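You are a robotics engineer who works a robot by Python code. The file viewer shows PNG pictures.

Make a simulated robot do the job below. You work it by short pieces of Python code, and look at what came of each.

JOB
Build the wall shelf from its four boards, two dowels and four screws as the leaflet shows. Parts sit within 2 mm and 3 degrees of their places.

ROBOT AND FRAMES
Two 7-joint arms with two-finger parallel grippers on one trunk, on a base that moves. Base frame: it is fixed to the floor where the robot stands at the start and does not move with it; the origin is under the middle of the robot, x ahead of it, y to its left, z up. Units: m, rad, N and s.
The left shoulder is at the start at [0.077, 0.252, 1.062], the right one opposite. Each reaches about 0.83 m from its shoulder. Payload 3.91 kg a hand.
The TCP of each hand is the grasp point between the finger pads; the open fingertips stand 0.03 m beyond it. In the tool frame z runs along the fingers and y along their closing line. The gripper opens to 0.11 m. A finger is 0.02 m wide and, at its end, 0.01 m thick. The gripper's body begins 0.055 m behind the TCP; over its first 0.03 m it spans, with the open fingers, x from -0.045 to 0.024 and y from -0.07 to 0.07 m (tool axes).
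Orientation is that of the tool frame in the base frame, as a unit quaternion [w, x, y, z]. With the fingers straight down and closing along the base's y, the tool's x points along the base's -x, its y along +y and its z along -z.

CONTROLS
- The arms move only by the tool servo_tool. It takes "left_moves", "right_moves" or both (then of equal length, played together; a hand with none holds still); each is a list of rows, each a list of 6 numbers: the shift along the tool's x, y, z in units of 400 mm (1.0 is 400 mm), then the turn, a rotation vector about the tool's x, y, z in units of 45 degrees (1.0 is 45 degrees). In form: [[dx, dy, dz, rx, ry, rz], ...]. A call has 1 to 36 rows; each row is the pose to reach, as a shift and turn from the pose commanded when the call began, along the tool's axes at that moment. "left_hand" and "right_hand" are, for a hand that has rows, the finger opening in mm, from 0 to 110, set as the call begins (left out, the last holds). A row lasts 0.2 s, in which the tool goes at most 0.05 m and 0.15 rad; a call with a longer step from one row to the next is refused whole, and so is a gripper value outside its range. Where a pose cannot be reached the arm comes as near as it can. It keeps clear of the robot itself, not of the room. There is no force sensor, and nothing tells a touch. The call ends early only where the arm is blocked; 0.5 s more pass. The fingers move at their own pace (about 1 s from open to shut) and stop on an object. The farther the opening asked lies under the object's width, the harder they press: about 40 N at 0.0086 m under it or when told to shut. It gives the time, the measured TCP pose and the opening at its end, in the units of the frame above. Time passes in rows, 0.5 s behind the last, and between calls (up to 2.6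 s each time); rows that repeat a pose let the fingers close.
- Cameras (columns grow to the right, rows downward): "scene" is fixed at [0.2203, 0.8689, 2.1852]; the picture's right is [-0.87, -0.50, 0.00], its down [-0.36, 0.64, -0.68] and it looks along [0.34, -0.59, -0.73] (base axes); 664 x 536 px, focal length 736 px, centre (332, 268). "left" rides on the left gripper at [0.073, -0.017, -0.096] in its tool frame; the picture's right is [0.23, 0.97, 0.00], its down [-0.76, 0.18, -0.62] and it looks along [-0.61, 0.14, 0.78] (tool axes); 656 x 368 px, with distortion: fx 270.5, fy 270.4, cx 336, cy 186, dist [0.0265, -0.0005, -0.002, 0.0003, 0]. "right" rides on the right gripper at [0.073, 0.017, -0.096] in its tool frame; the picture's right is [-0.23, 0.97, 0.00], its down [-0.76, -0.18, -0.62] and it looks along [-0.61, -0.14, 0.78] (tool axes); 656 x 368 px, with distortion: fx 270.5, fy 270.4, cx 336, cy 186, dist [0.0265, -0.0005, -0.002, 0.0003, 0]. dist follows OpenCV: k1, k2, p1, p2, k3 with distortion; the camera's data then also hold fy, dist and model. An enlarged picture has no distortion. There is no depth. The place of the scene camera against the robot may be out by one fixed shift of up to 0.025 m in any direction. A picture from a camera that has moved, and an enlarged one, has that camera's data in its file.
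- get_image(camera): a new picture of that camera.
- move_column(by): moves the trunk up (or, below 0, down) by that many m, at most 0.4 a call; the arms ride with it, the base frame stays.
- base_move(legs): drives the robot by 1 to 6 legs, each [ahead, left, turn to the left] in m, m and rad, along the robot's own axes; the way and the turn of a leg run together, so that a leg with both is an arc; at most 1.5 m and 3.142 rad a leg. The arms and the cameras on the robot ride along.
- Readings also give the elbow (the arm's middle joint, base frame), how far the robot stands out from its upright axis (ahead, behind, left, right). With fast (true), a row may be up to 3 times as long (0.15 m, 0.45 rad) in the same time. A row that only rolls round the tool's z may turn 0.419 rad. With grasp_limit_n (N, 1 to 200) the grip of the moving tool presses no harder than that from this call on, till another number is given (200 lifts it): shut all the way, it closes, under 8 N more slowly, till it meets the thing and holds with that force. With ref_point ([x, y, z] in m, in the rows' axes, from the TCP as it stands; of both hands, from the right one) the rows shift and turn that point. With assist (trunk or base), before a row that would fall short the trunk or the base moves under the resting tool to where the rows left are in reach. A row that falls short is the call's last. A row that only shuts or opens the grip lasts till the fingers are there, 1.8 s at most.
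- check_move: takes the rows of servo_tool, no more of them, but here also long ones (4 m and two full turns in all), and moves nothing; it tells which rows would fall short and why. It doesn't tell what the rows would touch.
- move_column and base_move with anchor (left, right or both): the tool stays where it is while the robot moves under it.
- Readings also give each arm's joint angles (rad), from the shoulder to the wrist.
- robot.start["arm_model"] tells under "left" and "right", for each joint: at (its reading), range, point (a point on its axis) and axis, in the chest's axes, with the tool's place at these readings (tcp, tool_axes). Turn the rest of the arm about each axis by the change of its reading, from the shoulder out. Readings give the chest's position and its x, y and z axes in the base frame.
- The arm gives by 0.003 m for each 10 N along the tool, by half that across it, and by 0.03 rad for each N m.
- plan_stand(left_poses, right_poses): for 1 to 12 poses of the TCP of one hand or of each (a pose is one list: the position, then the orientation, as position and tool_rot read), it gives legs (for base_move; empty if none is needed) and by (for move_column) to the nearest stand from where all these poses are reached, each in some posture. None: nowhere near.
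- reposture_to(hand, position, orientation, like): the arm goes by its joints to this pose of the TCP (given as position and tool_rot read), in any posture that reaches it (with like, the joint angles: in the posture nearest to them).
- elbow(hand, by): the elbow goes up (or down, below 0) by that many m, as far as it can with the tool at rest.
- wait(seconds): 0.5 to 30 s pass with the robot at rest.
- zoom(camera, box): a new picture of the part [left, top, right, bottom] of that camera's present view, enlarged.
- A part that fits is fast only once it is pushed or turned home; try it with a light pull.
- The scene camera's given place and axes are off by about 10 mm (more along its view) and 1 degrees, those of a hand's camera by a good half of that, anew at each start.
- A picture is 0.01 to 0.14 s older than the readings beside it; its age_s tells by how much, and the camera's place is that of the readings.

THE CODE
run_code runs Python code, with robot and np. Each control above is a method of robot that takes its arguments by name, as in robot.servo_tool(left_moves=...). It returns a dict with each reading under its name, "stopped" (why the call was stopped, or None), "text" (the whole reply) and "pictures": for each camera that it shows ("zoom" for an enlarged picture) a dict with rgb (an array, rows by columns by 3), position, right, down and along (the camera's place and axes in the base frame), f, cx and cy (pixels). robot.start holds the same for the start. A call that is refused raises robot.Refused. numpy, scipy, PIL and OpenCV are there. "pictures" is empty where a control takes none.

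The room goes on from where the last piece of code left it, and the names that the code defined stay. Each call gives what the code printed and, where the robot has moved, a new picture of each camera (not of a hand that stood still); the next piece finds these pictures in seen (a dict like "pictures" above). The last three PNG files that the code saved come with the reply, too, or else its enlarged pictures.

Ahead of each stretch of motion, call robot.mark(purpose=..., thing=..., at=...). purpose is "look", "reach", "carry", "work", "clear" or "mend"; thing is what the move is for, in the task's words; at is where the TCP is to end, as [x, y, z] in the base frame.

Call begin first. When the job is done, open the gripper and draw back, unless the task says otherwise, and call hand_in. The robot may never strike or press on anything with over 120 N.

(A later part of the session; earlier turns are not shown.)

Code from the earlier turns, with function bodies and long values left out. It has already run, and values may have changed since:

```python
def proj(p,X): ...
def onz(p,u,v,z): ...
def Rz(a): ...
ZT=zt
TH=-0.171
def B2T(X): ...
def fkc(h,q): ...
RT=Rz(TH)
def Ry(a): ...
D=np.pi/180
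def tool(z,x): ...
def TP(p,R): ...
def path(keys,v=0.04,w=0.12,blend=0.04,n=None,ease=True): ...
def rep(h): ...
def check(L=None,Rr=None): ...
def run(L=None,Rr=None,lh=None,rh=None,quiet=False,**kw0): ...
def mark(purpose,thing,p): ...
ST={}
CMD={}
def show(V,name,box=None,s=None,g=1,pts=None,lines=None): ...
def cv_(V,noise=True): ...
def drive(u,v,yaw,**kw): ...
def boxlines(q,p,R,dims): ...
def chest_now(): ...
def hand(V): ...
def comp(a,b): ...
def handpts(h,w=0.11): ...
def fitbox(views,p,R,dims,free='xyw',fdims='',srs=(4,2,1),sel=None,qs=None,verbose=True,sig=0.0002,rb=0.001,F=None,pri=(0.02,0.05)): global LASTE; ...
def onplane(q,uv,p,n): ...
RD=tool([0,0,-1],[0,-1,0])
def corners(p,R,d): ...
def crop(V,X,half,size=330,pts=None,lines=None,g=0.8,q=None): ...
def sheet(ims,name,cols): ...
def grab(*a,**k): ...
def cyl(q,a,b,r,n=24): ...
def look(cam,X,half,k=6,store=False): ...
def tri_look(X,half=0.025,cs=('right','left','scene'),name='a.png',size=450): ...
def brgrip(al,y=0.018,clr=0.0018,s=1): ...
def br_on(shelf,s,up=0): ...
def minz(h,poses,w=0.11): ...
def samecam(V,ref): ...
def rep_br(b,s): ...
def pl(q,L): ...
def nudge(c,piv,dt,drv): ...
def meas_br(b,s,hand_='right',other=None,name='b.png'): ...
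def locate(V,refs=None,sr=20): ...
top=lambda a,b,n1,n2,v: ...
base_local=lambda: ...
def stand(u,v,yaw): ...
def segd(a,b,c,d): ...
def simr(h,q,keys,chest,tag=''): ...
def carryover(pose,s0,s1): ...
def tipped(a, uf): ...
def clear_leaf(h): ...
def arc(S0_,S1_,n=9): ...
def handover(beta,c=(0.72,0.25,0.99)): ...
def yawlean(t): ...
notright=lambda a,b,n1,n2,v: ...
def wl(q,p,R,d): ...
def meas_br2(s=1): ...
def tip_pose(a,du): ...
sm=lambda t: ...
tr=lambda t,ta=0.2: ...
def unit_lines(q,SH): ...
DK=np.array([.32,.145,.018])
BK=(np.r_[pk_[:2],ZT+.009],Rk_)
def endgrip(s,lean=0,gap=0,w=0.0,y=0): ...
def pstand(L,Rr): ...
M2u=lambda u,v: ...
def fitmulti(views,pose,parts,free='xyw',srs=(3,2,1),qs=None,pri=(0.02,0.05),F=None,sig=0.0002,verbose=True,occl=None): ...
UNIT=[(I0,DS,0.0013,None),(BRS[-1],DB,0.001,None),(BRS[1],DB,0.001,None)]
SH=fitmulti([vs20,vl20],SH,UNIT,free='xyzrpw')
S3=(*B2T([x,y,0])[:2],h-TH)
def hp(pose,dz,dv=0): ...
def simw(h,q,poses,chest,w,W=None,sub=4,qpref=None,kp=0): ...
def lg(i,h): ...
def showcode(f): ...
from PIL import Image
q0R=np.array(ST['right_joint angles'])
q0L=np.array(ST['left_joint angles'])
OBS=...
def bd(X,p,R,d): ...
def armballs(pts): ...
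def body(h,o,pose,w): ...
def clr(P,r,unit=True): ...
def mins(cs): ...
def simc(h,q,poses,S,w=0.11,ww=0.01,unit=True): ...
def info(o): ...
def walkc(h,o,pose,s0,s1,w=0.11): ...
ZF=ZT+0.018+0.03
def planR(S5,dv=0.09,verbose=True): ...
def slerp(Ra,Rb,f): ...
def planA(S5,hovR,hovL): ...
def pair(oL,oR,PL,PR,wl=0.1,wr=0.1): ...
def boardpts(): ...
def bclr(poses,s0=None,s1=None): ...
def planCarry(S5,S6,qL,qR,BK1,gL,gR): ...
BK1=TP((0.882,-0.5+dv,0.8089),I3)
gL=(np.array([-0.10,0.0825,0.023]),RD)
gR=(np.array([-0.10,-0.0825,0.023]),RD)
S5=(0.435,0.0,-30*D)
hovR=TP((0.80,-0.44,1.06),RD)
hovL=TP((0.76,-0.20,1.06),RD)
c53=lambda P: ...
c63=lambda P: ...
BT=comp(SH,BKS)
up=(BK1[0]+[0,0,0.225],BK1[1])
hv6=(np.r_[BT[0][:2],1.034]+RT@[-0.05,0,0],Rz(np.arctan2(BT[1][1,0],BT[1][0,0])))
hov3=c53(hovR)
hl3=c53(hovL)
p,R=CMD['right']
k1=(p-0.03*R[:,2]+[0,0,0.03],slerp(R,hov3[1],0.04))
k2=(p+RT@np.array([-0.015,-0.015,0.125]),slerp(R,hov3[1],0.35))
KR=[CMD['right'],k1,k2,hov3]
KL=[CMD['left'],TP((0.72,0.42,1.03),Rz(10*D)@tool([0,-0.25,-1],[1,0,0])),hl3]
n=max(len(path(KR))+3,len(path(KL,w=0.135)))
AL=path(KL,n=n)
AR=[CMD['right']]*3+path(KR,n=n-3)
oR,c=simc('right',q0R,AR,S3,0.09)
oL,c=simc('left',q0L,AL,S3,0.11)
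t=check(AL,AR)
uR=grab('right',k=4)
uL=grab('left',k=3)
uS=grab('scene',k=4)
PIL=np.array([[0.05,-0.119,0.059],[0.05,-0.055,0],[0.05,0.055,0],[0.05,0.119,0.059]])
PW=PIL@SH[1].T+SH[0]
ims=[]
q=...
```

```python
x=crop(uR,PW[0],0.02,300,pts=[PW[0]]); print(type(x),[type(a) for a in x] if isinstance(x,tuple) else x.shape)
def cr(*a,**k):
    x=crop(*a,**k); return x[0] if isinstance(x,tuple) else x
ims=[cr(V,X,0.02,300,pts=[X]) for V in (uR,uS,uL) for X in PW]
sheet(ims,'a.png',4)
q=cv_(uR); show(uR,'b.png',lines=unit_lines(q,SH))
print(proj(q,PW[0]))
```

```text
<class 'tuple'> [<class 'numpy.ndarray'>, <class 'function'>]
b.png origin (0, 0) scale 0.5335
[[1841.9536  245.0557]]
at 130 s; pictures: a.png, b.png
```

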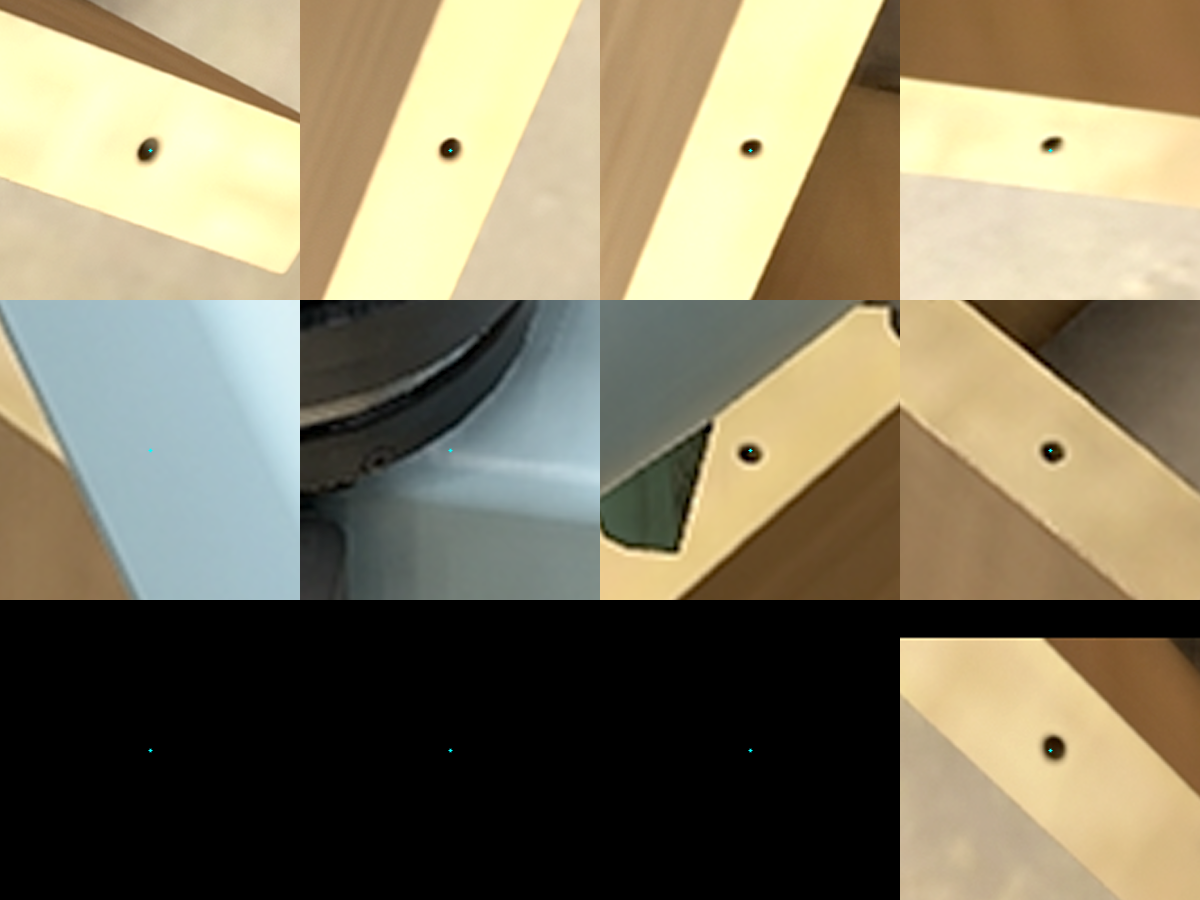

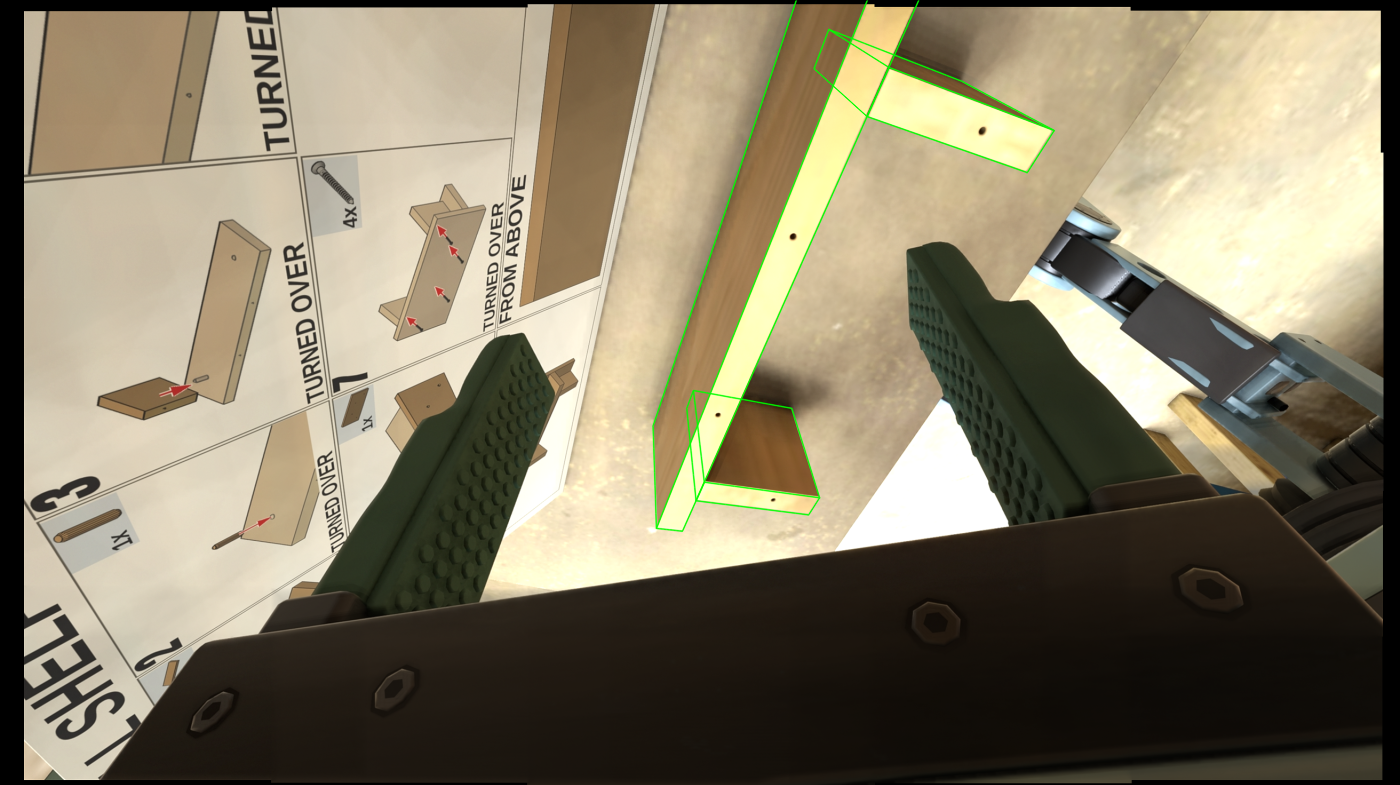

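```python
def blob(V,X,rad=0.003,q=None):
    q=q or cv_(V); uv=proj(q,X)[0]; z=(X-q['position'])@q['along']; r=rad*q['f']/z
    im=V['rgb'].astype(float).mean(2); x0,y0=int(uv[0]-2*r),int(uv[1]-2*r)
    sub=im[y0:y0+int(4*r)+1,x0:x0+int(4*r)+1]; bg=np.median(sub); w=np.clip((bg*0.75-sub)/(bg*0.25),0,1)
    yy,xx=np.mgrid[:sub.shape[0],:sub.shape[1]]; w=w*((xx+x0-uv[0])**2+(yy+y0-uv[1])**2<(1.4*r)**2)
    return np.array([(w*xx).sum()/w.sum()+x0,(w*yy).sum()/w.sum()+y0])
print(proj(cv_(uR),PW[0]))
for V,ids in ((uR,[0,1,2,3]),(uS,[2,3]),(uL,[3])):
    for i in ids:
        uv=blob(V,PW[i]); X=onplane(cv_(V),uv,PW[i],SH[1][:,0])
        print(V['cam'],i,((X-PW[i])@SH[1]*1e3).round(2))
try:
    res=fitmulti([uR,uL,uS],SH,UNIT,free='xyw')
    print(type(res),res[:2] if isinstance(res,tuple) else res)
except Exception as e: print('err',e)
oR=simw('right',np.array(ST['right_joint angles']),[CMD['right']],chest_now(),0.0); oL=simw('left',np.array(ST['left_joint angles']),[CMD['left']],chest_now(),0.0)
print('WR',walkc('right',oR[-1],CMD['right'],S3,S5,0.09)); print('WL',walkc('left',oL[-1],CMD['left'],S3,S5,0.1))
```

```text
[[1841.9536  245.0557]]
right 0 [-0.    0.1  -0.33]
right 1 [-0.   -0.14 -0.11]
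right 2 [ 0.   -0.39 -0.04]
right 3 [-0.   -1.18 -0.28]
scene 2 [-0.    0.5   0.31]
scene 3 [-0.    0.02  0.36]
left 3 [ 0.   -0.55  0.18]
fit [0.785  0.1136 0.8507] rv [ -0.97 -96.85  -0.81] n [272, 63, 301] med 0.18 moved [0.1  0.04 1.22] sd [0.02 0.03 0.21]
<class 'tuple'> (array([ 0.7929, -0.0216,  0.8507]), array([[-0.1171,  0.1894, -0.9749],
       [ 0.0231,  0.9819,  0.188 ],
       [ 0.9929, -0.0005, -0.1194]]))
WR {'block': 0.16, 'rack': 0.21, 'screws': 0.19, 'yel': 0.034, 'red': 0.052, 'leaf': 0.084, 'wall': 0.037, 'unit': 0.129}
WL {'block': 0.16, 'rack': 0.214, 'screws': 0.198, 'yel': 0.045, 'red': 0.12, 'leaf': 0.108, 'wall': 0.327, 'unit': 0.129}
at 130 s; pictures: none, as the robot has not moved
```

```python
SH=(res[0],res[1])
mark('reach','back board',hovR[0])
r=drive(*S5)
print(ST['stands out']); rep('left'); rep('right')
```

```text
base [ 0.4323 -0.0046  0.    ] -0.5289999999999999 None
[0.599, 0.28, 0.348, 0.488]
left T [ 0.7564 -0.2086  1.059 ] err mm [0. 0. 0.] deg [0. 0. 0.] w 0.1001 q [1.794, 0.215, -1.438, 1.822, -1.59, 1.703, 0.559] elb [0.895 0.064 1.21 ]
right T [ 0.795  -0.4477  1.0587] err mm [0. 0. 0.] deg [0. 0. 0.] w 0.0896 q [1.665, 0.576, -1.215, 1.501, 1.395, -1.81, -1.225] elb [ 0.506 -0.522  1.181]
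at 133 s; pictures: scene, right, left
```

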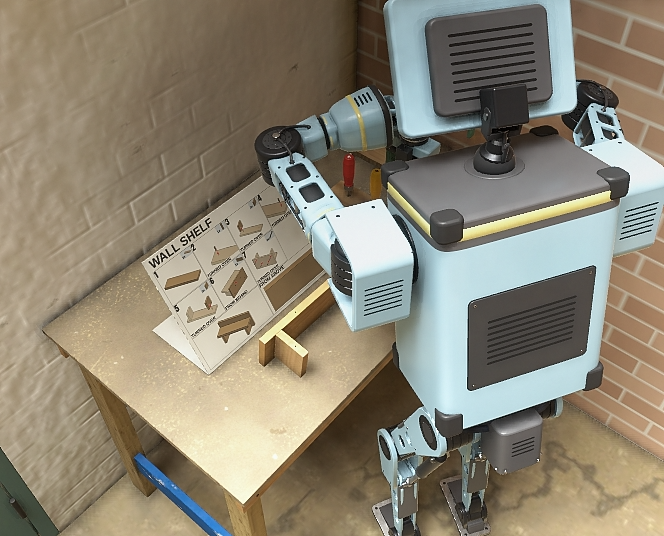

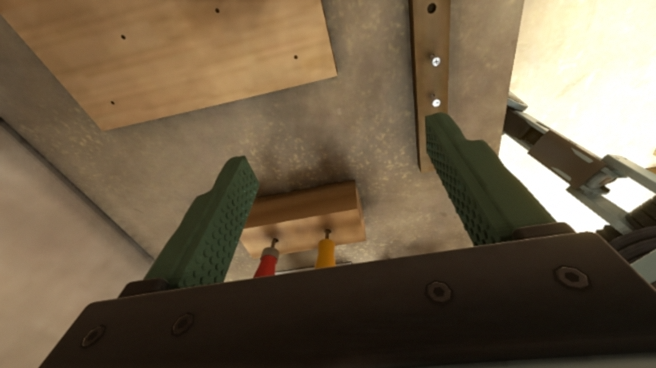

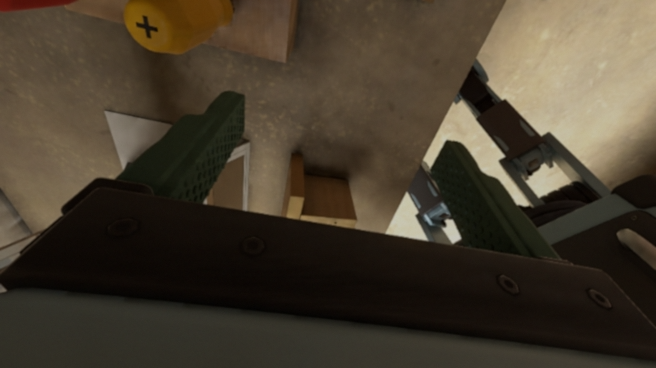

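```python
x,y,h=ST['robot x, y, heading']; b=B2T(np.array([x,y,0])); S5=(b[0],b[1],h-TH); print(S5)
wR=grab('right',k=4); wL=grab('left',k=3)
for V in (wR,wL):
    try: locate(V); hand(V)
    except Exception as e: print('locate fail',e)
try:
    res=fitbox([wR],BK[0],BK[1],DK,free='xyw',rb=0.0); print(res[:2])
except Exception as e: print('err',e)
q=cv_(wR)
ln=boxlines(q,BK[0],BK[1],DK)
for k in ('rack','block'):
    p,R,d=OBS[k]; ln=list(ln)+list(boxlines(q,RT@p,RT@R,d))
show(wR,'a.png',lines=ln,g=0.7)
```

```text
(np.float64(0.43228860604483615), np.float64(-0.00460554924112766), -0.5289999999999999)
view 52 right ref 0 matches 239 inl 195 rms mm 0.156 mean shift mm [-0.1301  0.0244]
view 52 right ref 12 matches 13 inl 11 rms mm 0.147 mean shift mm [-0.357   0.1548]
located [-0.1 -0.6 -0.1 -1.4  0.5 -0.5]
tcp fit [ 0.7948 -0.4481  1.0585] fit-cmd mm [-0.15 -0.4  -0.24] cam-cmd [-0.11 -0.03 -0.08] read-cmd [0. 0. 0.] rot fit-cmd deg [ 0.09 -0.01  0.14]
view 53 left ref 0 matches 39 inl 34 rms mm 0.134 mean shift mm [-0.2294  0.0286]
view 53 left ref 12 matches 32 inl 23 rms mm 0.159 mean shift mm [-0.4915  0.0699]
located [-0.6  0.2 -0.7 -0.4  1.5 -0.1]
tcp fit [ 0.7567 -0.2087  1.0598] fit-cmd mm [ 0.3  -0.05  0.8 ] cam-cmd [-0.13  0.1   0.03] read-cmd [0. 0. 0.] rot fit-cmd deg [-0.    0.1  -0.09]
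fit [ 0.9587 -0.4998  0.8089] rv deg [ 0.    0.   -0.43] dims [320. 145.  18.] n [64] med mm 0.012 moved [-0.03  0.11  0.02] sd [0.04 0.04 0.42]
(array([ 0.8597, -0.6557,  0.8089]), array([[ 0.9841,  0.1775,  0.    ],
       [-0.1775,  0.9841,  0.    ],
       [ 0.    ,  0.    ,  1.    ]]))
a.png origin (0, 0) scale 0.5335
at 133 s; pictures: a.png
```

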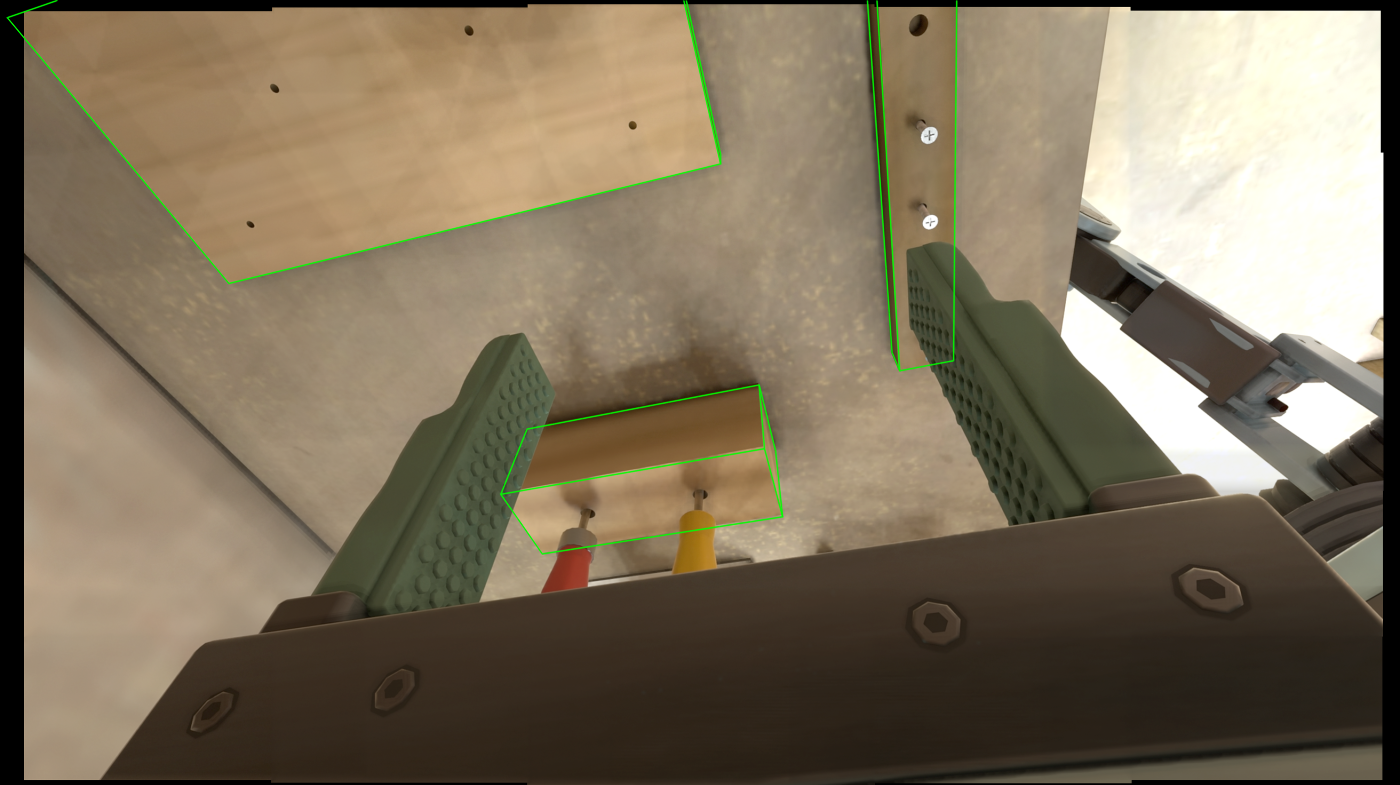

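```python
P0=TP((0.872,-0.487,ZF+0.012),RD); P1=TP((0.872,-0.487,ZF-0.008),RD); P2=TP((0.872-0.077,-0.487+0.091,ZF-0.008),RD)
B=path([CMD['right'],TP((0.865,-0.483,0.92),RD),P0])+path([P0,P1],n=3)+path([P1,P2],v=0.018)
qR=np.array(ST['right_joint angles']); qL=np.array(ST['left_joint angles'])
o,c=simc('right',qR,B,S5,0.09,ww=0.0); print(len(B),info(o),c)
oL=simw('left',qL,[CMD['left']],chest_now(),0.0)
print(pair([oL[0]]*len(B),o,[CMD['left']]*len(B),B).min())
t=check(None,B); print(t)
if t.startswith('every'):
    n0=len(path([CMD['right'],TP((0.865,-0.483,0.92),RD),P0]))
    mark('work','back board',P2[0]); r=run(None,B)
```

```text
20 q [ 1.34  0.48 -1.38  1.42  1.14 -1.46 -1.17] elb [ 0.505 -0.489  1.078] reach 0.623 err 0.0000 limmargin 0.21 {'block': 0.096, 'rack': 0.027, 'screws': 0.033, 'yel': 0.106, 'red': 0.13, 'leaf': 0.3, 'wall': 0.029, 'unit': 0.303}
0.071
every row is in reach
right T [ 0.7973 -0.3955  0.8481] err mm [2.3 0.5 8.2] deg [-0.07 -0.09 -0.02] w 0.0893 q [1.34, 0.466, -1.353, 1.403, 1.131, -1.477, -1.194] elb [ 0.505 -0.485  1.079]
at 138 s; pictures: scene, right
```

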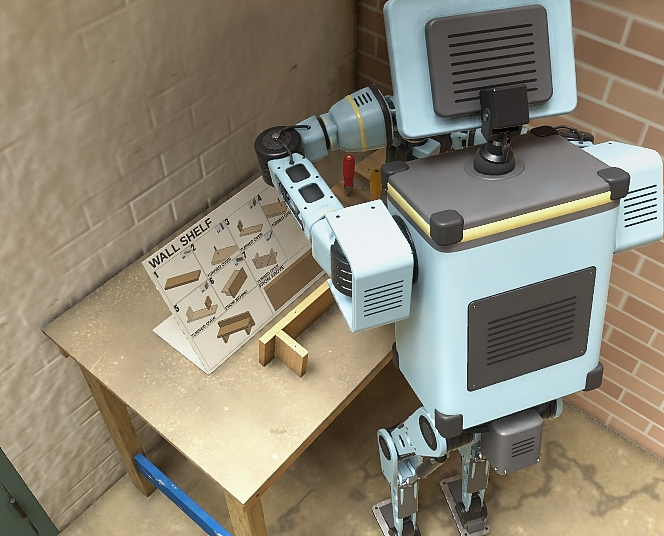

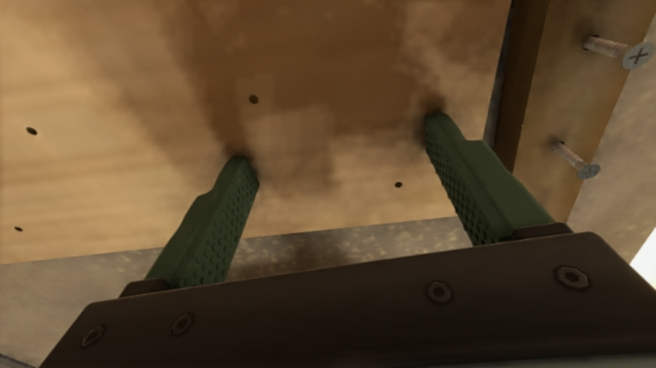

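```python
HB=np.array([[-0.119,0.0425,0.009],[-0.055,-0.0165,0.009],[0.055,-0.0165,0.009],[0.119,0.0425,0.009]])
dR=grab('right',k=4)
Bg=(BK[0]+RT@[-0.0747,0.0915,0],BK[1])
q=cv_(dR); Hm=[]
for hb in HB:
    X=Bg[0]+Bg[1]@hb; uv=blob(dR,X,0.005); Y=onz(q,uv[0],uv[1],ZT+0.018); Hm.append(Y); print(((Y-X)@RT*1e3).round(2))
def fit2d(Pl,Pw):
    a=Pl[:,:2]-Pl[:,:2].mean(0); b=Pw[:,:2]-Pw[:,:2].mean(0)
    th=np.arctan2((a[:,0]*b[:,1]-a[:,1]*b[:,0]).sum(),(a*b).sum()); R=Rz(th)
    return Pw.mean(0)-R@Pl.mean(0),R
Bg=fit2d(HB,np.array(Hm)); print(B2T(Bg[0]),(np.arctan2(Bg[1][1,0],Bg[1][0,0])-TH)/D)
res=fitbox([dR],Bg[0],Bg[1],DK,free='xyw',rb=0.0)
BK1=(res[0],res[1])
show(dR,'a.png',lines=boxlines(q,BK1[0],BK1[1],DK),g=0.7)
```

```text
[ 2.29 -2.32  0.03]
[-2.64 -5.84  0.03]
code105:7: RuntimeWarning: invalid value encountered in scalar divide
  return np.array([(w*xx).sum()/w.sum()+x0,(w*yy).sum()/w.sum()+y0])
[nan nan nan]
[nan nan nan]
[nan nan nan] nan
numpy/linalg/_linalg.py:2431: RuntimeWarning: invalid value encountered in det
  r = _umath_linalg.det(a, signature=signature)
Traceback (most recent call last):
  File "code109", line 13, in <module>
    res=fitbox([dR],Bg[0],Bg[1],DK,free='xyw',rb=0.0)
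numpy.linalg.LinAlgError: SVD did not converge
at 138 s; pictures: 1115_zoom.png, 1116_zoom.png, 1117_zoom.png
```

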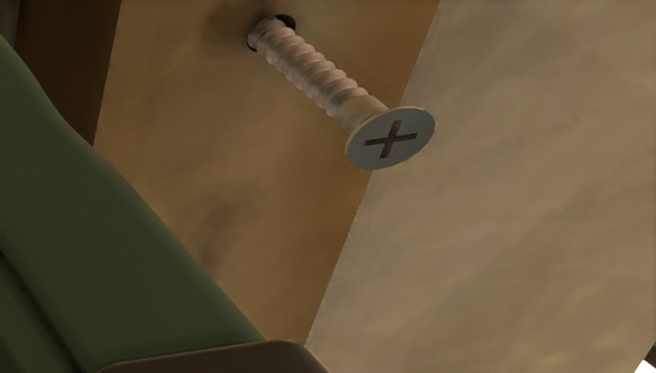

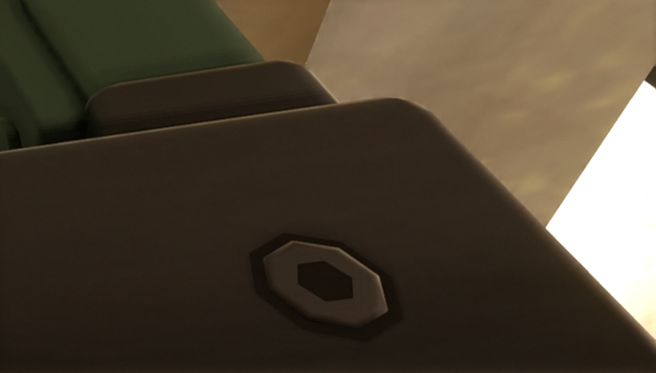

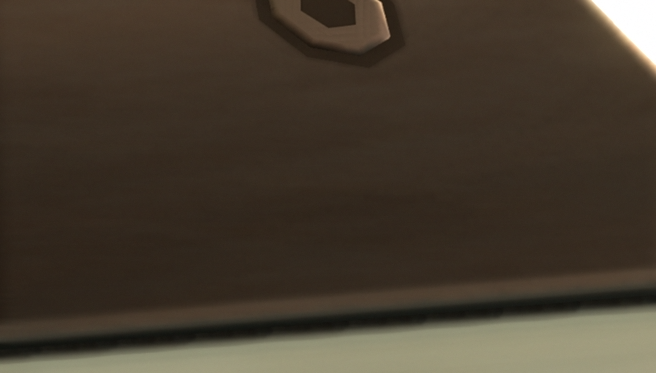

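```python
Bg=fit2d(HB[:2],np.array(Hm[:2]))
for it in range(2):
    Hm=[]
    for hb in HB:
        X=Bg[0]+Bg[1]@hb; uv=blob(dR,X,0.005 if it==0 else 0.003); Y=onz(q,uv[0],uv[1],ZT+0.018); Hm.append(Y); print(((Y-X)@RT*1e3).round(2))
    Hm=np.array(Hm); ok=~np.isnan(Hm[:,0])
    Bg=fit2d(HB[ok],Hm[ok]); print(B2T(Bg[0]),(np.arctan2(Bg[1][1,0],Bg[1][0,0])-TH)/D)
res=fitbox([dR],Bg[0],Bg[1],DK,free='xyw',rb=0.0)
BK1=(res[0],res[1])
print((corners(BK1[0],BK1[1],DK)@RT).round(4))
show(dR,'a.png',lines=boxlines(q,BK1[0],BK1[1],DK),g=0.7)
```

```text
[ 0.34 -0.36  0.  ]
[-0.51 -0.85  0.  ]
[-0.43 -1.31  0.  ]
[-0.02 -1.85  0.  ]
[ 0.8825 -0.4196  0.8089] -4.749413903792212
[ 0.24 -0.01  0.  ]
[-0.2  -0.13  0.  ]
[-0.06  0.12  0.  ]
[0.01 0.02 0.  ]
[ 0.8825 -0.4196  0.8089] -4.748775967163908
fit [ 0.8828 -0.4196  0.8089] rv deg [ 0.    0.   -4.74] dims [320. 145.  18.] n [27] med mm 0.005 moved [ 0.29 -0.04  0.13] sd [0.07 0.07 0.66]
[[ 0.7173 -0.4786  0.7999]
 [ 0.7173 -0.4786  0.8179]
 [ 0.7293 -0.3341  0.7999]
 [ 0.7293 -0.3341  0.8179]
 [ 1.0362 -0.5051  0.7999]
 [ 1.0362 -0.5051  0.8179]
 [ 1.0482 -0.3606  0.7999]
 [ 1.0482 -0.3606  0.8179]]
a.png origin (0, 0) scale 0.5335
at 138 s; pictures: a.png
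```

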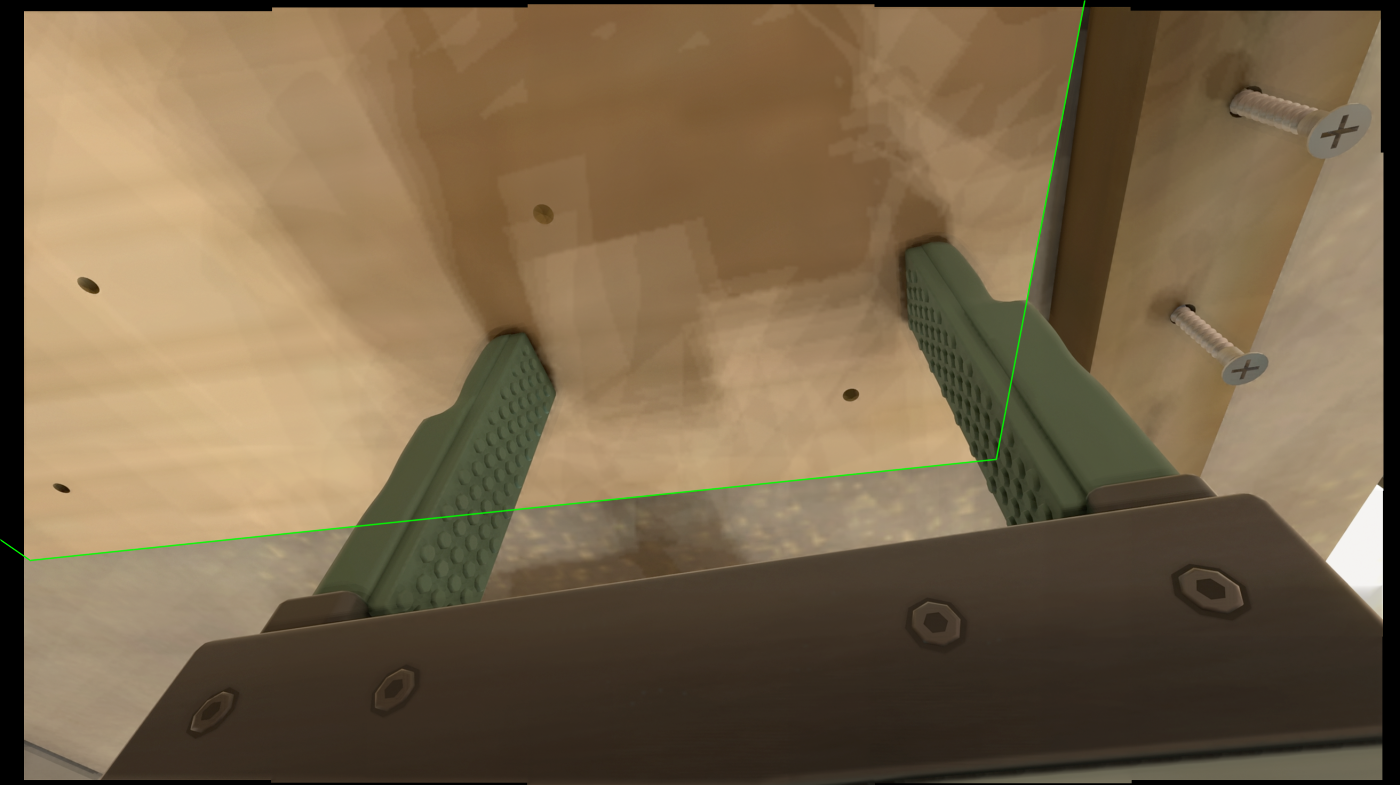

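```python
def gpose(h,gap,dz=0.0,x=-0.097):
    s=1 if h=='left' else -1
    return (np.array([x,s*(0.0825+gap),0.0235+dz]),RD)
GL=lambda gap,dz=0:comp(BK1,gpose('left',gap,dz)); GR=lambda gap,dz=0:comp(BK1,gpose('right',gap,dz))
KR=[CMD['right'],(CMD['right'][0]+[0,0,0.028],CMD['right'][1]),GR(0.010,0.037),GR(0.007)]
KL=[CMD['left'],TP((0.772,-0.30,1.02),RT.T@GL(0)[1]),GL(0.009,0.07),GL(0.007)]
n=max(len(path(KR,v=0.025,blend=0.02)),len(path(KL,v=0.03)))
PR=path(KR,n=n,blend=0.02); PL=path(KL,n=n)
qR=np.array(ST['right_joint angles'])
oR,c=simc('right',qR,PR,S5,0.096,ww=0.0); print(n,info(oR),c)
oL,c=simc('left',qL,PL,S5,0.10,ww=0.0); print(info(oL),c)
print(pair(oL,oR,PL,PR))
for P in PR: print(B2T(P[0]).round(3),np.round(bd(handpts('right',0.096)@P[1].T+P[0],BK1[0],BK1[1],DK).min(),4))
print(check(PL,PR))
```

```text
12 q [ 1.33  0.58 -1.31  1.26  1.18 -1.41 -1.37] elb [ 0.477 -0.51   1.084] reach 0.553 err 0.0000 limmargin 0.49 {'block': 0.098, 'rack': 0.009, 'screws': 0.03, 'yel': 0.107, 'red': 0.13, 'leaf': 0.3, 'wall': 0.024, 'unit': 0.304}
q [ 1.48 -0.14 -1.68  1.   -1.85  1.33  0.07] elb [ 0.81  -0.025  1.103] reach 0.591 err 0.0000 limmargin 0.26 {'block': 0.028, 'rack': 0.017, 'screws': 0.026, 'yel': 0.01, 'red': 0.079, 'leaf': 0.109, 'wall': 0.201, 'unit': 0.123}
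[ 0.062  0.036  0.014 -0.001 -0.012 -0.007  0.006  0.015  0.029  0.031  0.027  0.027]
[ 0.795 -0.396  0.844] -0.0036
[ 0.795 -0.396  0.857] 0.0092
[ 0.794 -0.403  0.867] 0.0194
[ 0.791 -0.42   0.868] 0.0203
[ 0.789 -0.437  0.869] 0.0206
[ 0.786 -0.454  0.869] 0.0208
[ 0.783 -0.472  0.869] 0.0211
[ 0.781 -0.489  0.869] 0.0213
[ 0.779 -0.501  0.865] 0.0188
[ 0.779 -0.502  0.85 ] 0.0086
[ 0.779 -0.501  0.837] 0.0074
[ 0.779 -0.501  0.832] 0.007
every row is in reach
at 138 s; pictures: scene
```

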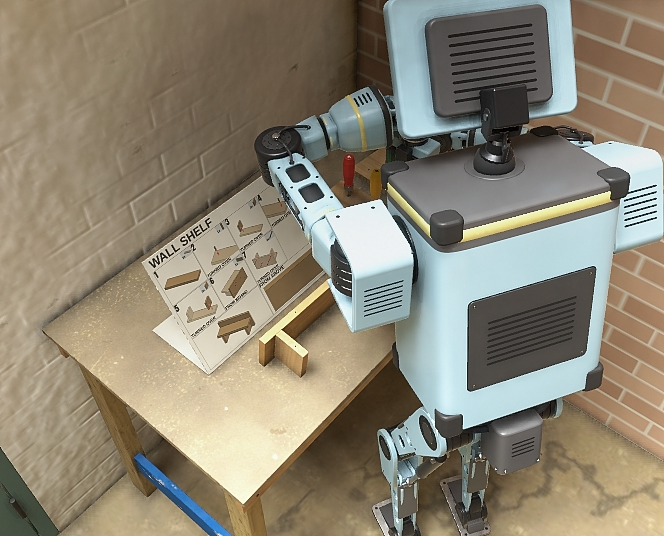

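```python
oL=simw('left',qL,[CMD['left']],chest_now(),0.0); pts=oL[0][3]
V=look('scene',(pts[3]+pts[5])/2,0.25,k=3)
q=cv_(V)
P=[pts[5]+(pts[3]-pts[5])*t/np.linalg.norm(pts[3]-pts[5]) for t in (0,0.05,0.1,0.15,0.2,0.25,0.3)]
ax=(pts[3]-pts[5]); ax/=np.linalg.norm(ax); n_=np.cross(ax,P[2]-q['position']); n_/=np.linalg.norm(n_)
pp=[p+s*n_ for p in P for s in (-0.06,-0.04,0,0.04,0.06)]
im=cr(V,(pts[3]+pts[5])/2,0.25,1000,pts=pp); Image.fromarray(im).save('a.png')
```

```text
at 138 s; pictures: a.png
```

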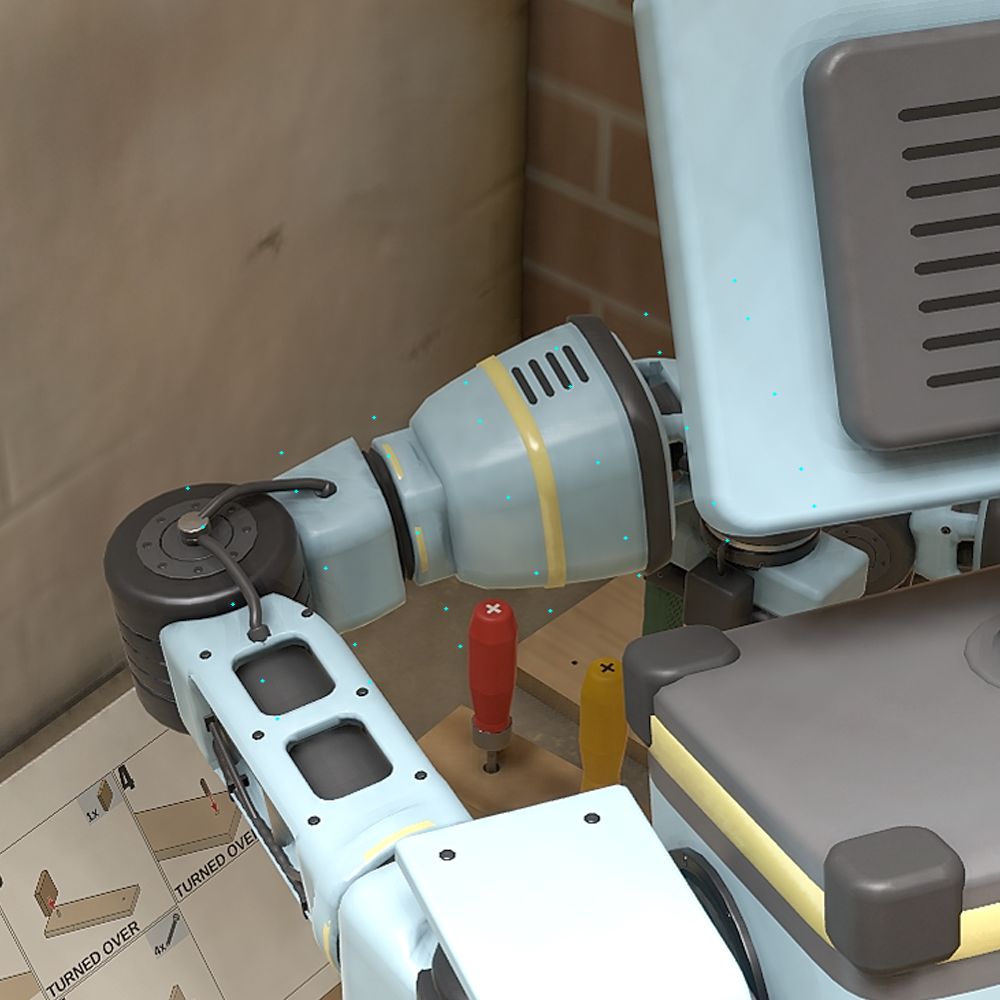

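```python
def gpose(h,gap,dz=0.0,x=-0.099):
    s=1 if h=='left' else -1
    return (np.array([x,s*(0.0825+gap),0.0235+dz]),RD)
def cuff(o):
    pts=o[3]@RT; a=pts[3]-pts[5]; a/=np.linalg.norm(a)
    c=np.array([0.8639,-0.2273,0.981])-pts[5]; s=c@a; r=np.linalg.norm(c-s*a)
    ds=max(0.085-s,s-0.16,0); return round(np.hypot(ds,max(r-0.072,0))-0.015,4),round(s,3),round(r,3)
KL=[CMD['left'],TP((0.772,-0.30,1.02),RT.T@GL(0)[1]),GL(0.009,0.07),GL(0.007)]
PL=path(KL,v=0.03)
def swivel(h,q,pose,dz):
    ch,cp=chest_now(); q=np.array(q,float); z0=(ch@fkc(h,q)[2][3])[2]
    for i in range(400):
        p,R,pts,ax=fkc(h,q); J=np.r_[np.cross(ax,p-pts).T,np.array(ax).T]
        nvec=np.linalg.svd(J)[2][-1]
        dzs=(ch@fkc(h,q+1e-3*nvec)[2][3])[2]-(ch@pts[3])[2]
        q=q+0.005*nvec*np.sign(dzs)*np.sign(dz)
        if abs((ch@fkc(h,q)[2][3])[2]-z0)>=abs(dz): break
    return q
for dz in (0,0.05,0.09):
    q_=swivel('left',qL,CMD['left'],dz) if dz else qL
    o,c=simc('left',q_,PL,S5,0.10,ww=0.0); print(dz,info(o),c['yel'],[cuff(a) for a in o[-4:]])
```

```text
0 q [ 1.48 -0.14 -1.68  1.01 -1.85  1.33  0.08] elb [ 0.81  -0.025  1.103] reach 0.590 err 0.0000 limmargin 0.26 0.01 [(np.float64(0.0429), np.float64(0.083), np.float64(0.13)), (np.float64(0.0231), np.float64(0.083), np.float64(0.11)), (np.float64(0.0102), np.float64(0.084), np.float64(0.097)), (np.float64(0.0064), np.float64(0.085), np.float64(0.093))]
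0.05 q [ 1.57 -0.16 -1.84  1.01 -1.69  1.24  0.1 ] elb [ 0.814 -0.032  1.126] reach 0.590 err 0.0000 limmargin 0.24 0.014 [(np.float64(0.05), np.float64(0.073), np.float64(0.136)), (np.float64(0.0291), np.float64(0.076), np.float64(0.115)), (np.float64(0.0151), np.float64(0.079), np.float64(0.101)), (np.float64(0.0108), np.float64(0.08), np.float64(0.097))]
0.09 q [ 1.64 -0.18 -1.97  1.01 -1.55  1.16  0.1 ] elb [ 0.814 -0.04   1.145] reach 0.590 err 0.0000 limmargin 0.22 0.017 [(np.float64(0.0571), np.float64(0.063), np.float64(0.141)), (np.float64(0.0354), np.float64(0.069), np.float64(0.12)), (np.float64(0.0204), np.float64(0.074), np.float64(0.105)), (np.float64(0.0157), np.float64(0.075), np.float64(0.101))]
at 138 s; pictures: none, as the robot has not moved
```

```python
def gpose(h,gap,dz=0.0):
    if h=='left': return (np.array([-0.1105,0.0825+gap,0.0255+dz]),Ry(-3*D)@RD)
    return (np.array([-0.099,-(0.0825+gap),0.0235+dz]),RD)
KR=[CMD['right'],(CMD['right'][0]+[0,0,0.026],CMD['right'][1]),GR(0.010,0.034),GR(0.007)]
KL=[CMD['left'],TP((0.765,-0.29,1.02),RT.T@GL(0)[1]),GL(0.009,0.07),GL(0.007)]
PR=path(KR,n=12,blend=0.02); PL=[CMD['left']]*4+path(KL,n=13); PR=PR+[PR[-1]]*5
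oR,c=simc('right',qR,PR,S5,0.09,ww=0.0); print(n,info(oR),c)
oL,c=simc('left',qL,PL,S5,0.08,ww=0.0); print(info(oL),c,cuff(oL[-1]))
pr=pair(oL,oR,PL,PR); print(pr, minz('left',PL[-1:],0.08),minz('right',PR[-1:],0.09))
t=check(PL,PR); print(t)
if t.startswith('every') and pr.min()>0.015 and cuff(oL[-1])[0]>0.015:
    mark('reach','back board',PR[-1][0]); r=run(PL,PR,lh=80)
```

```text
12 q [ 1.33  0.59 -1.31  1.27  1.18 -1.41 -1.36] elb [ 0.475 -0.511  1.084] reach 0.552 err 0.0000 limmargin 0.49 {'block': 0.097, 'rack': 0.01, 'screws': 0.033, 'yel': 0.107, 'red': 0.13, 'leaf': 0.3, 'wall': 0.025, 'unit': 0.304}
q [ 1.49 -0.14 -1.71  1.08 -1.9   1.34  0.16] elb [ 0.811 -0.025  1.105] reach 0.581 err 0.0000 limmargin 0.26 {'block': 0.03, 'rack': 0.014, 'screws': 0.023, 'yel': 0.022, 'red': 0.092, 'leaf': 0.108, 'wall': 0.203, 'unit': 0.125} (np.float64(0.0189), np.float64(0.09), np.float64(0.106))
[0.067 0.057 0.057 0.07  0.078 0.075 0.066 0.059 0.056 0.049 0.04  0.033 0.03  0.026 0.029 0.032 0.03 ] [0.002] [0.002]
every row is in reach
left T [ 0.7794 -0.3204  0.8361] err mm [-0.7  0.8  1.7] deg [-0.01 -0.19 -0.25] w 0.0802 q [1.494, -0.152, -1.714, 1.058, -1.894, 1.337, 0.157] elb [ 0.81  -0.028  1.108]
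right T [ 0.7772 -0.5002  0.8323] err mm [ 0.4  0.4 -0.1] deg [ 0.17 -0.15  0.32] w 0.0899 q [1.337, 0.586, -1.318, 1.251, 1.185, -1.398, -1.384] elb [ 0.472 -0.504  1.086]
at 141 s; pictures: scene, right, left
```

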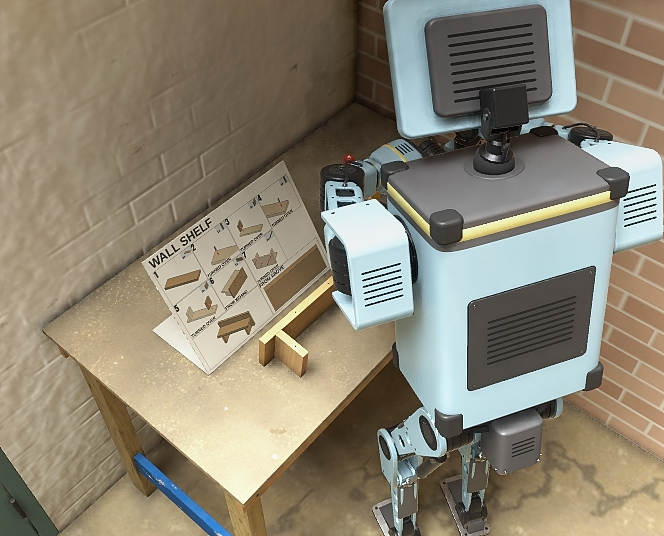

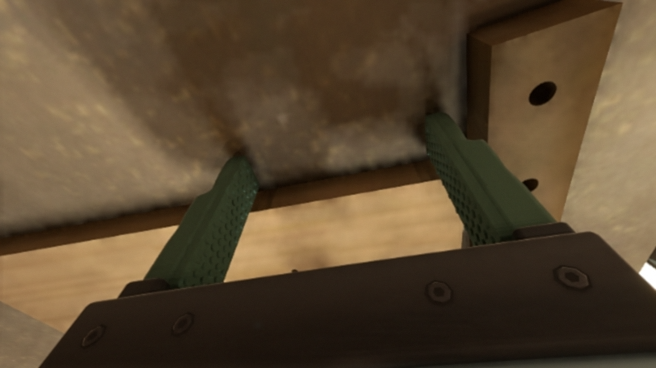

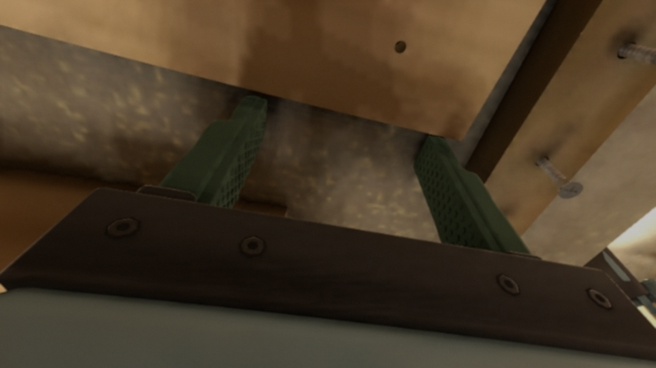

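```python
cR=grab('right',k=4); cL=grab('left',k=4)
for V in (cR,cL):
    try: locate(V); hand(V)
    except Exception as e: print('locate fail',e)
res=fitbox([cR,cL],BK1[0],BK1[1],DK,free='xyw',rb=0.0)
ims=[]
for V,n in ((cR,'a.png'),(cL,'b.png')):
    q=cv_(V); show(V,n,lines=boxlines(q,res[0],res[1],DK),g=0.6)
```

```text
view 55 few inliers
view 55 few matches 0
tcp fit [ 0.7771 -0.5003  0.8321] fit-cmd mm [ 0.39  0.26 -0.35] cam-cmd [ 0.39  0.26 -0.35] read-cmd [ 0.45  0.36 -0.13] rot fit-cmd deg [ 0.15 -0.14  0.37]
view 56 left ref 0 matches 10 inl 10 rms mm 0.142 mean shift mm [0.8848 0.252 ]
view 56 few matches 1
located [ 0.4 -0.7 -1.1 -0.4 -0.6 -1.1]
tcp fit [ 0.7792 -0.3216  0.8364] fit-cmd mm [-0.81 -0.35  1.98] cam-cmd [-0.64  0.85  1.52] read-cmd [-0.65  0.82  1.67] rot fit-cmd deg [-0.03 -0.2  -0.23]
fit [ 0.8823 -0.4198  0.8089] rv deg [ 0.    0.   -4.88] dims [320. 145.  18.] n [35, 22] med mm 0.112 moved [-0.43 -0.18 -2.46] sd [0.08 0.06 0.75]
a.png origin (0, 0) scale 0.5335
b.png origin (0, 0) scale 0.5335
at 141 s; pictures: a.png, b.png
```

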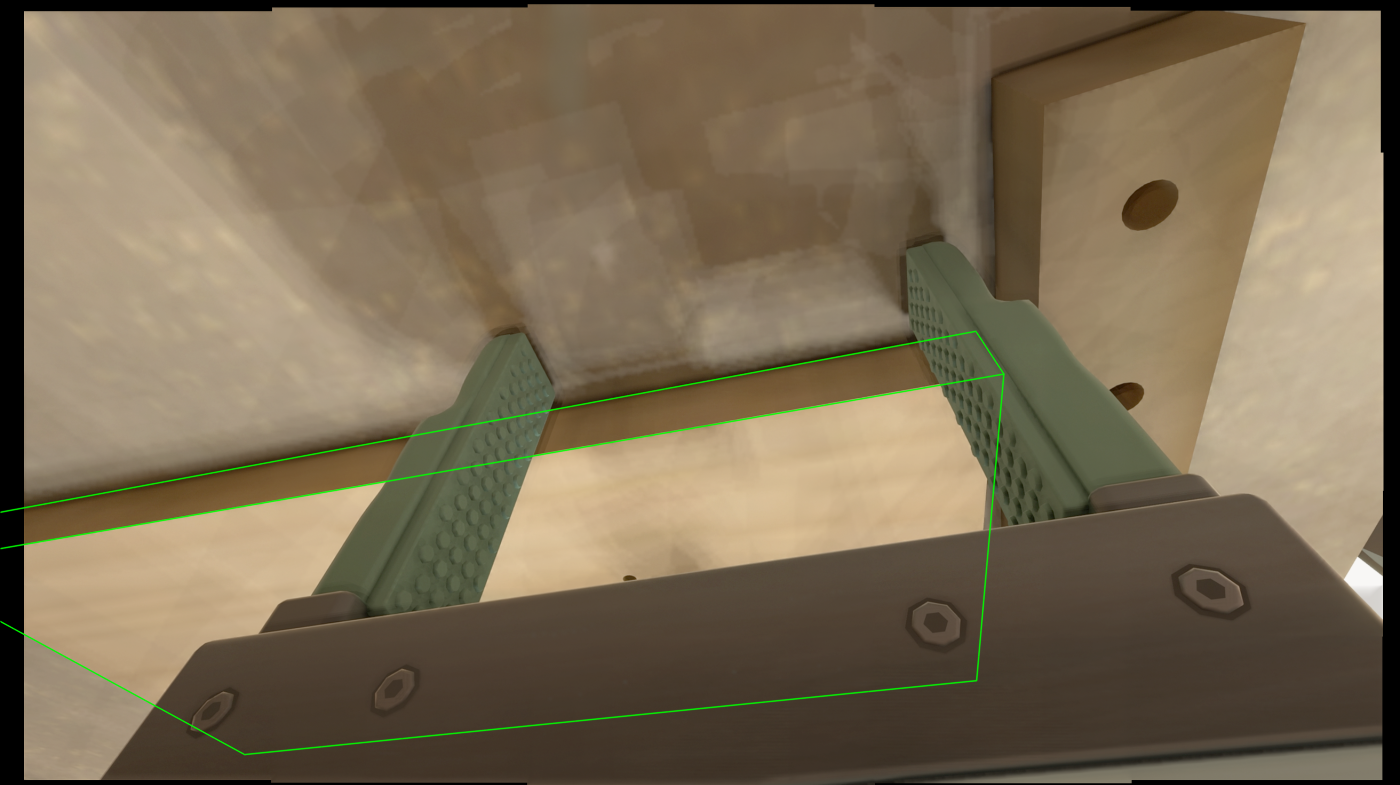

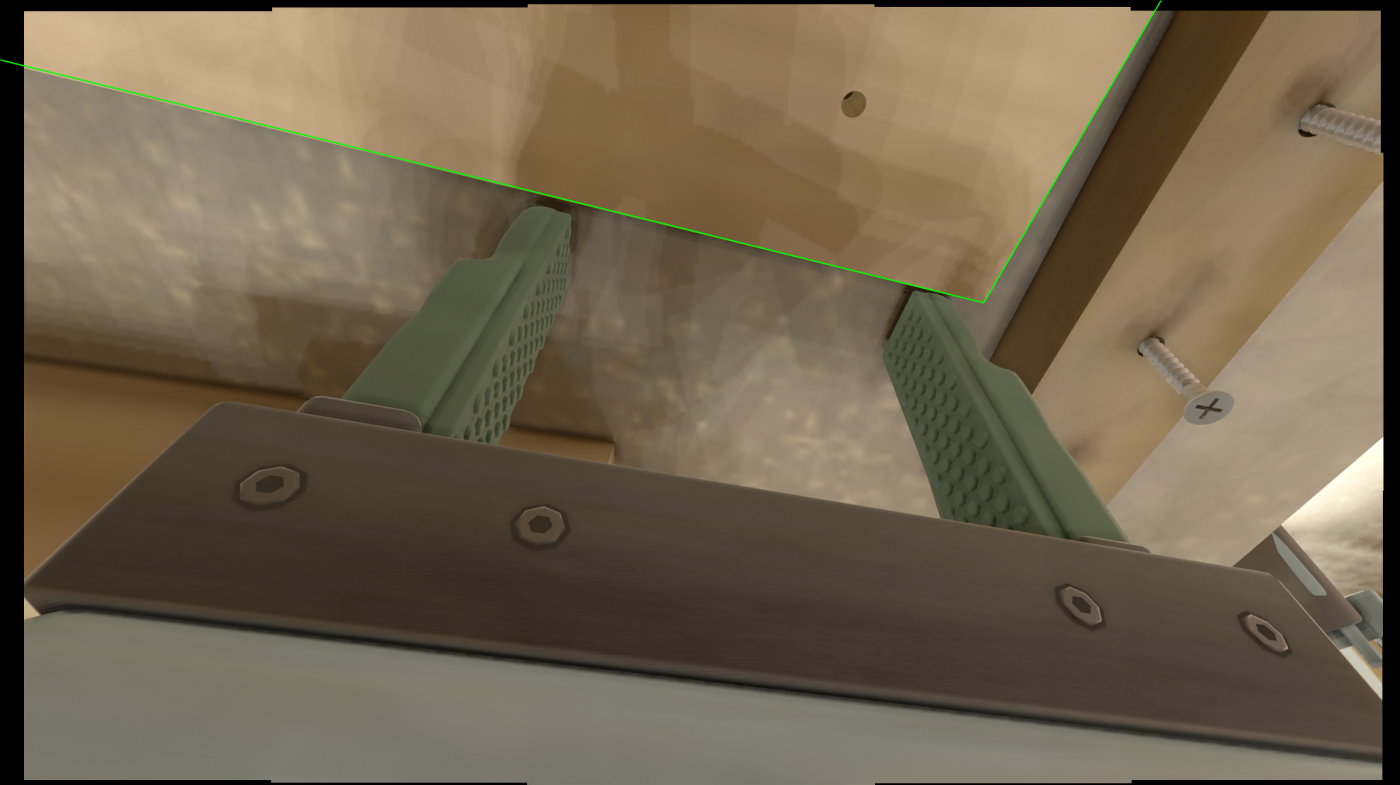

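```python
BK1=((res[0]+BK1[0])/2,slerp(res[1],BK1[1],0.5))
gL=gpose('left',-0.0058,-0.0018); gR=gpose('right',-0.0052,0.0)
B2=(BK1[0]+[0,0,0.012],BK1[1])
PL=path([CMD['left'],comp(BK1,gL)],n=4)+[comp(BK1,gL)]+path([comp(BK1,gL),comp(B2,gL)],n=3)
PR=path([CMD['right'],comp(BK1,gR)],n=4)+[comp(BK1,gR)]+path([comp(BK1,gR),comp(B2,gR)],n=3)
t=check(PL,PR); print(t)
mark('carry','back board',PR[-1][0]); r=run(PL,PR)
```

```text
every row is in reach
left T [ 0.779  -0.3294  0.8428] err mm [ 0.1  4.5 -1.8] deg [ 0.71 -0.07 -0.  ] w 0.0802 q [1.504, -0.187, -1.703, 1.0, -1.876, 1.356, 0.129] elb [ 0.802 -0.034  1.111]
right T [ 0.7769 -0.4934  0.8424] err mm [-0.5 -5.  -2. ] deg [-0.74  0.21 -0.09] w 0.0899 q [1.346, 0.592, -1.316, 1.295, 1.171, -1.429, -1.339] elb [ 0.475 -0.507  1.088]
at 143 s; pictures: scene, right, left
```

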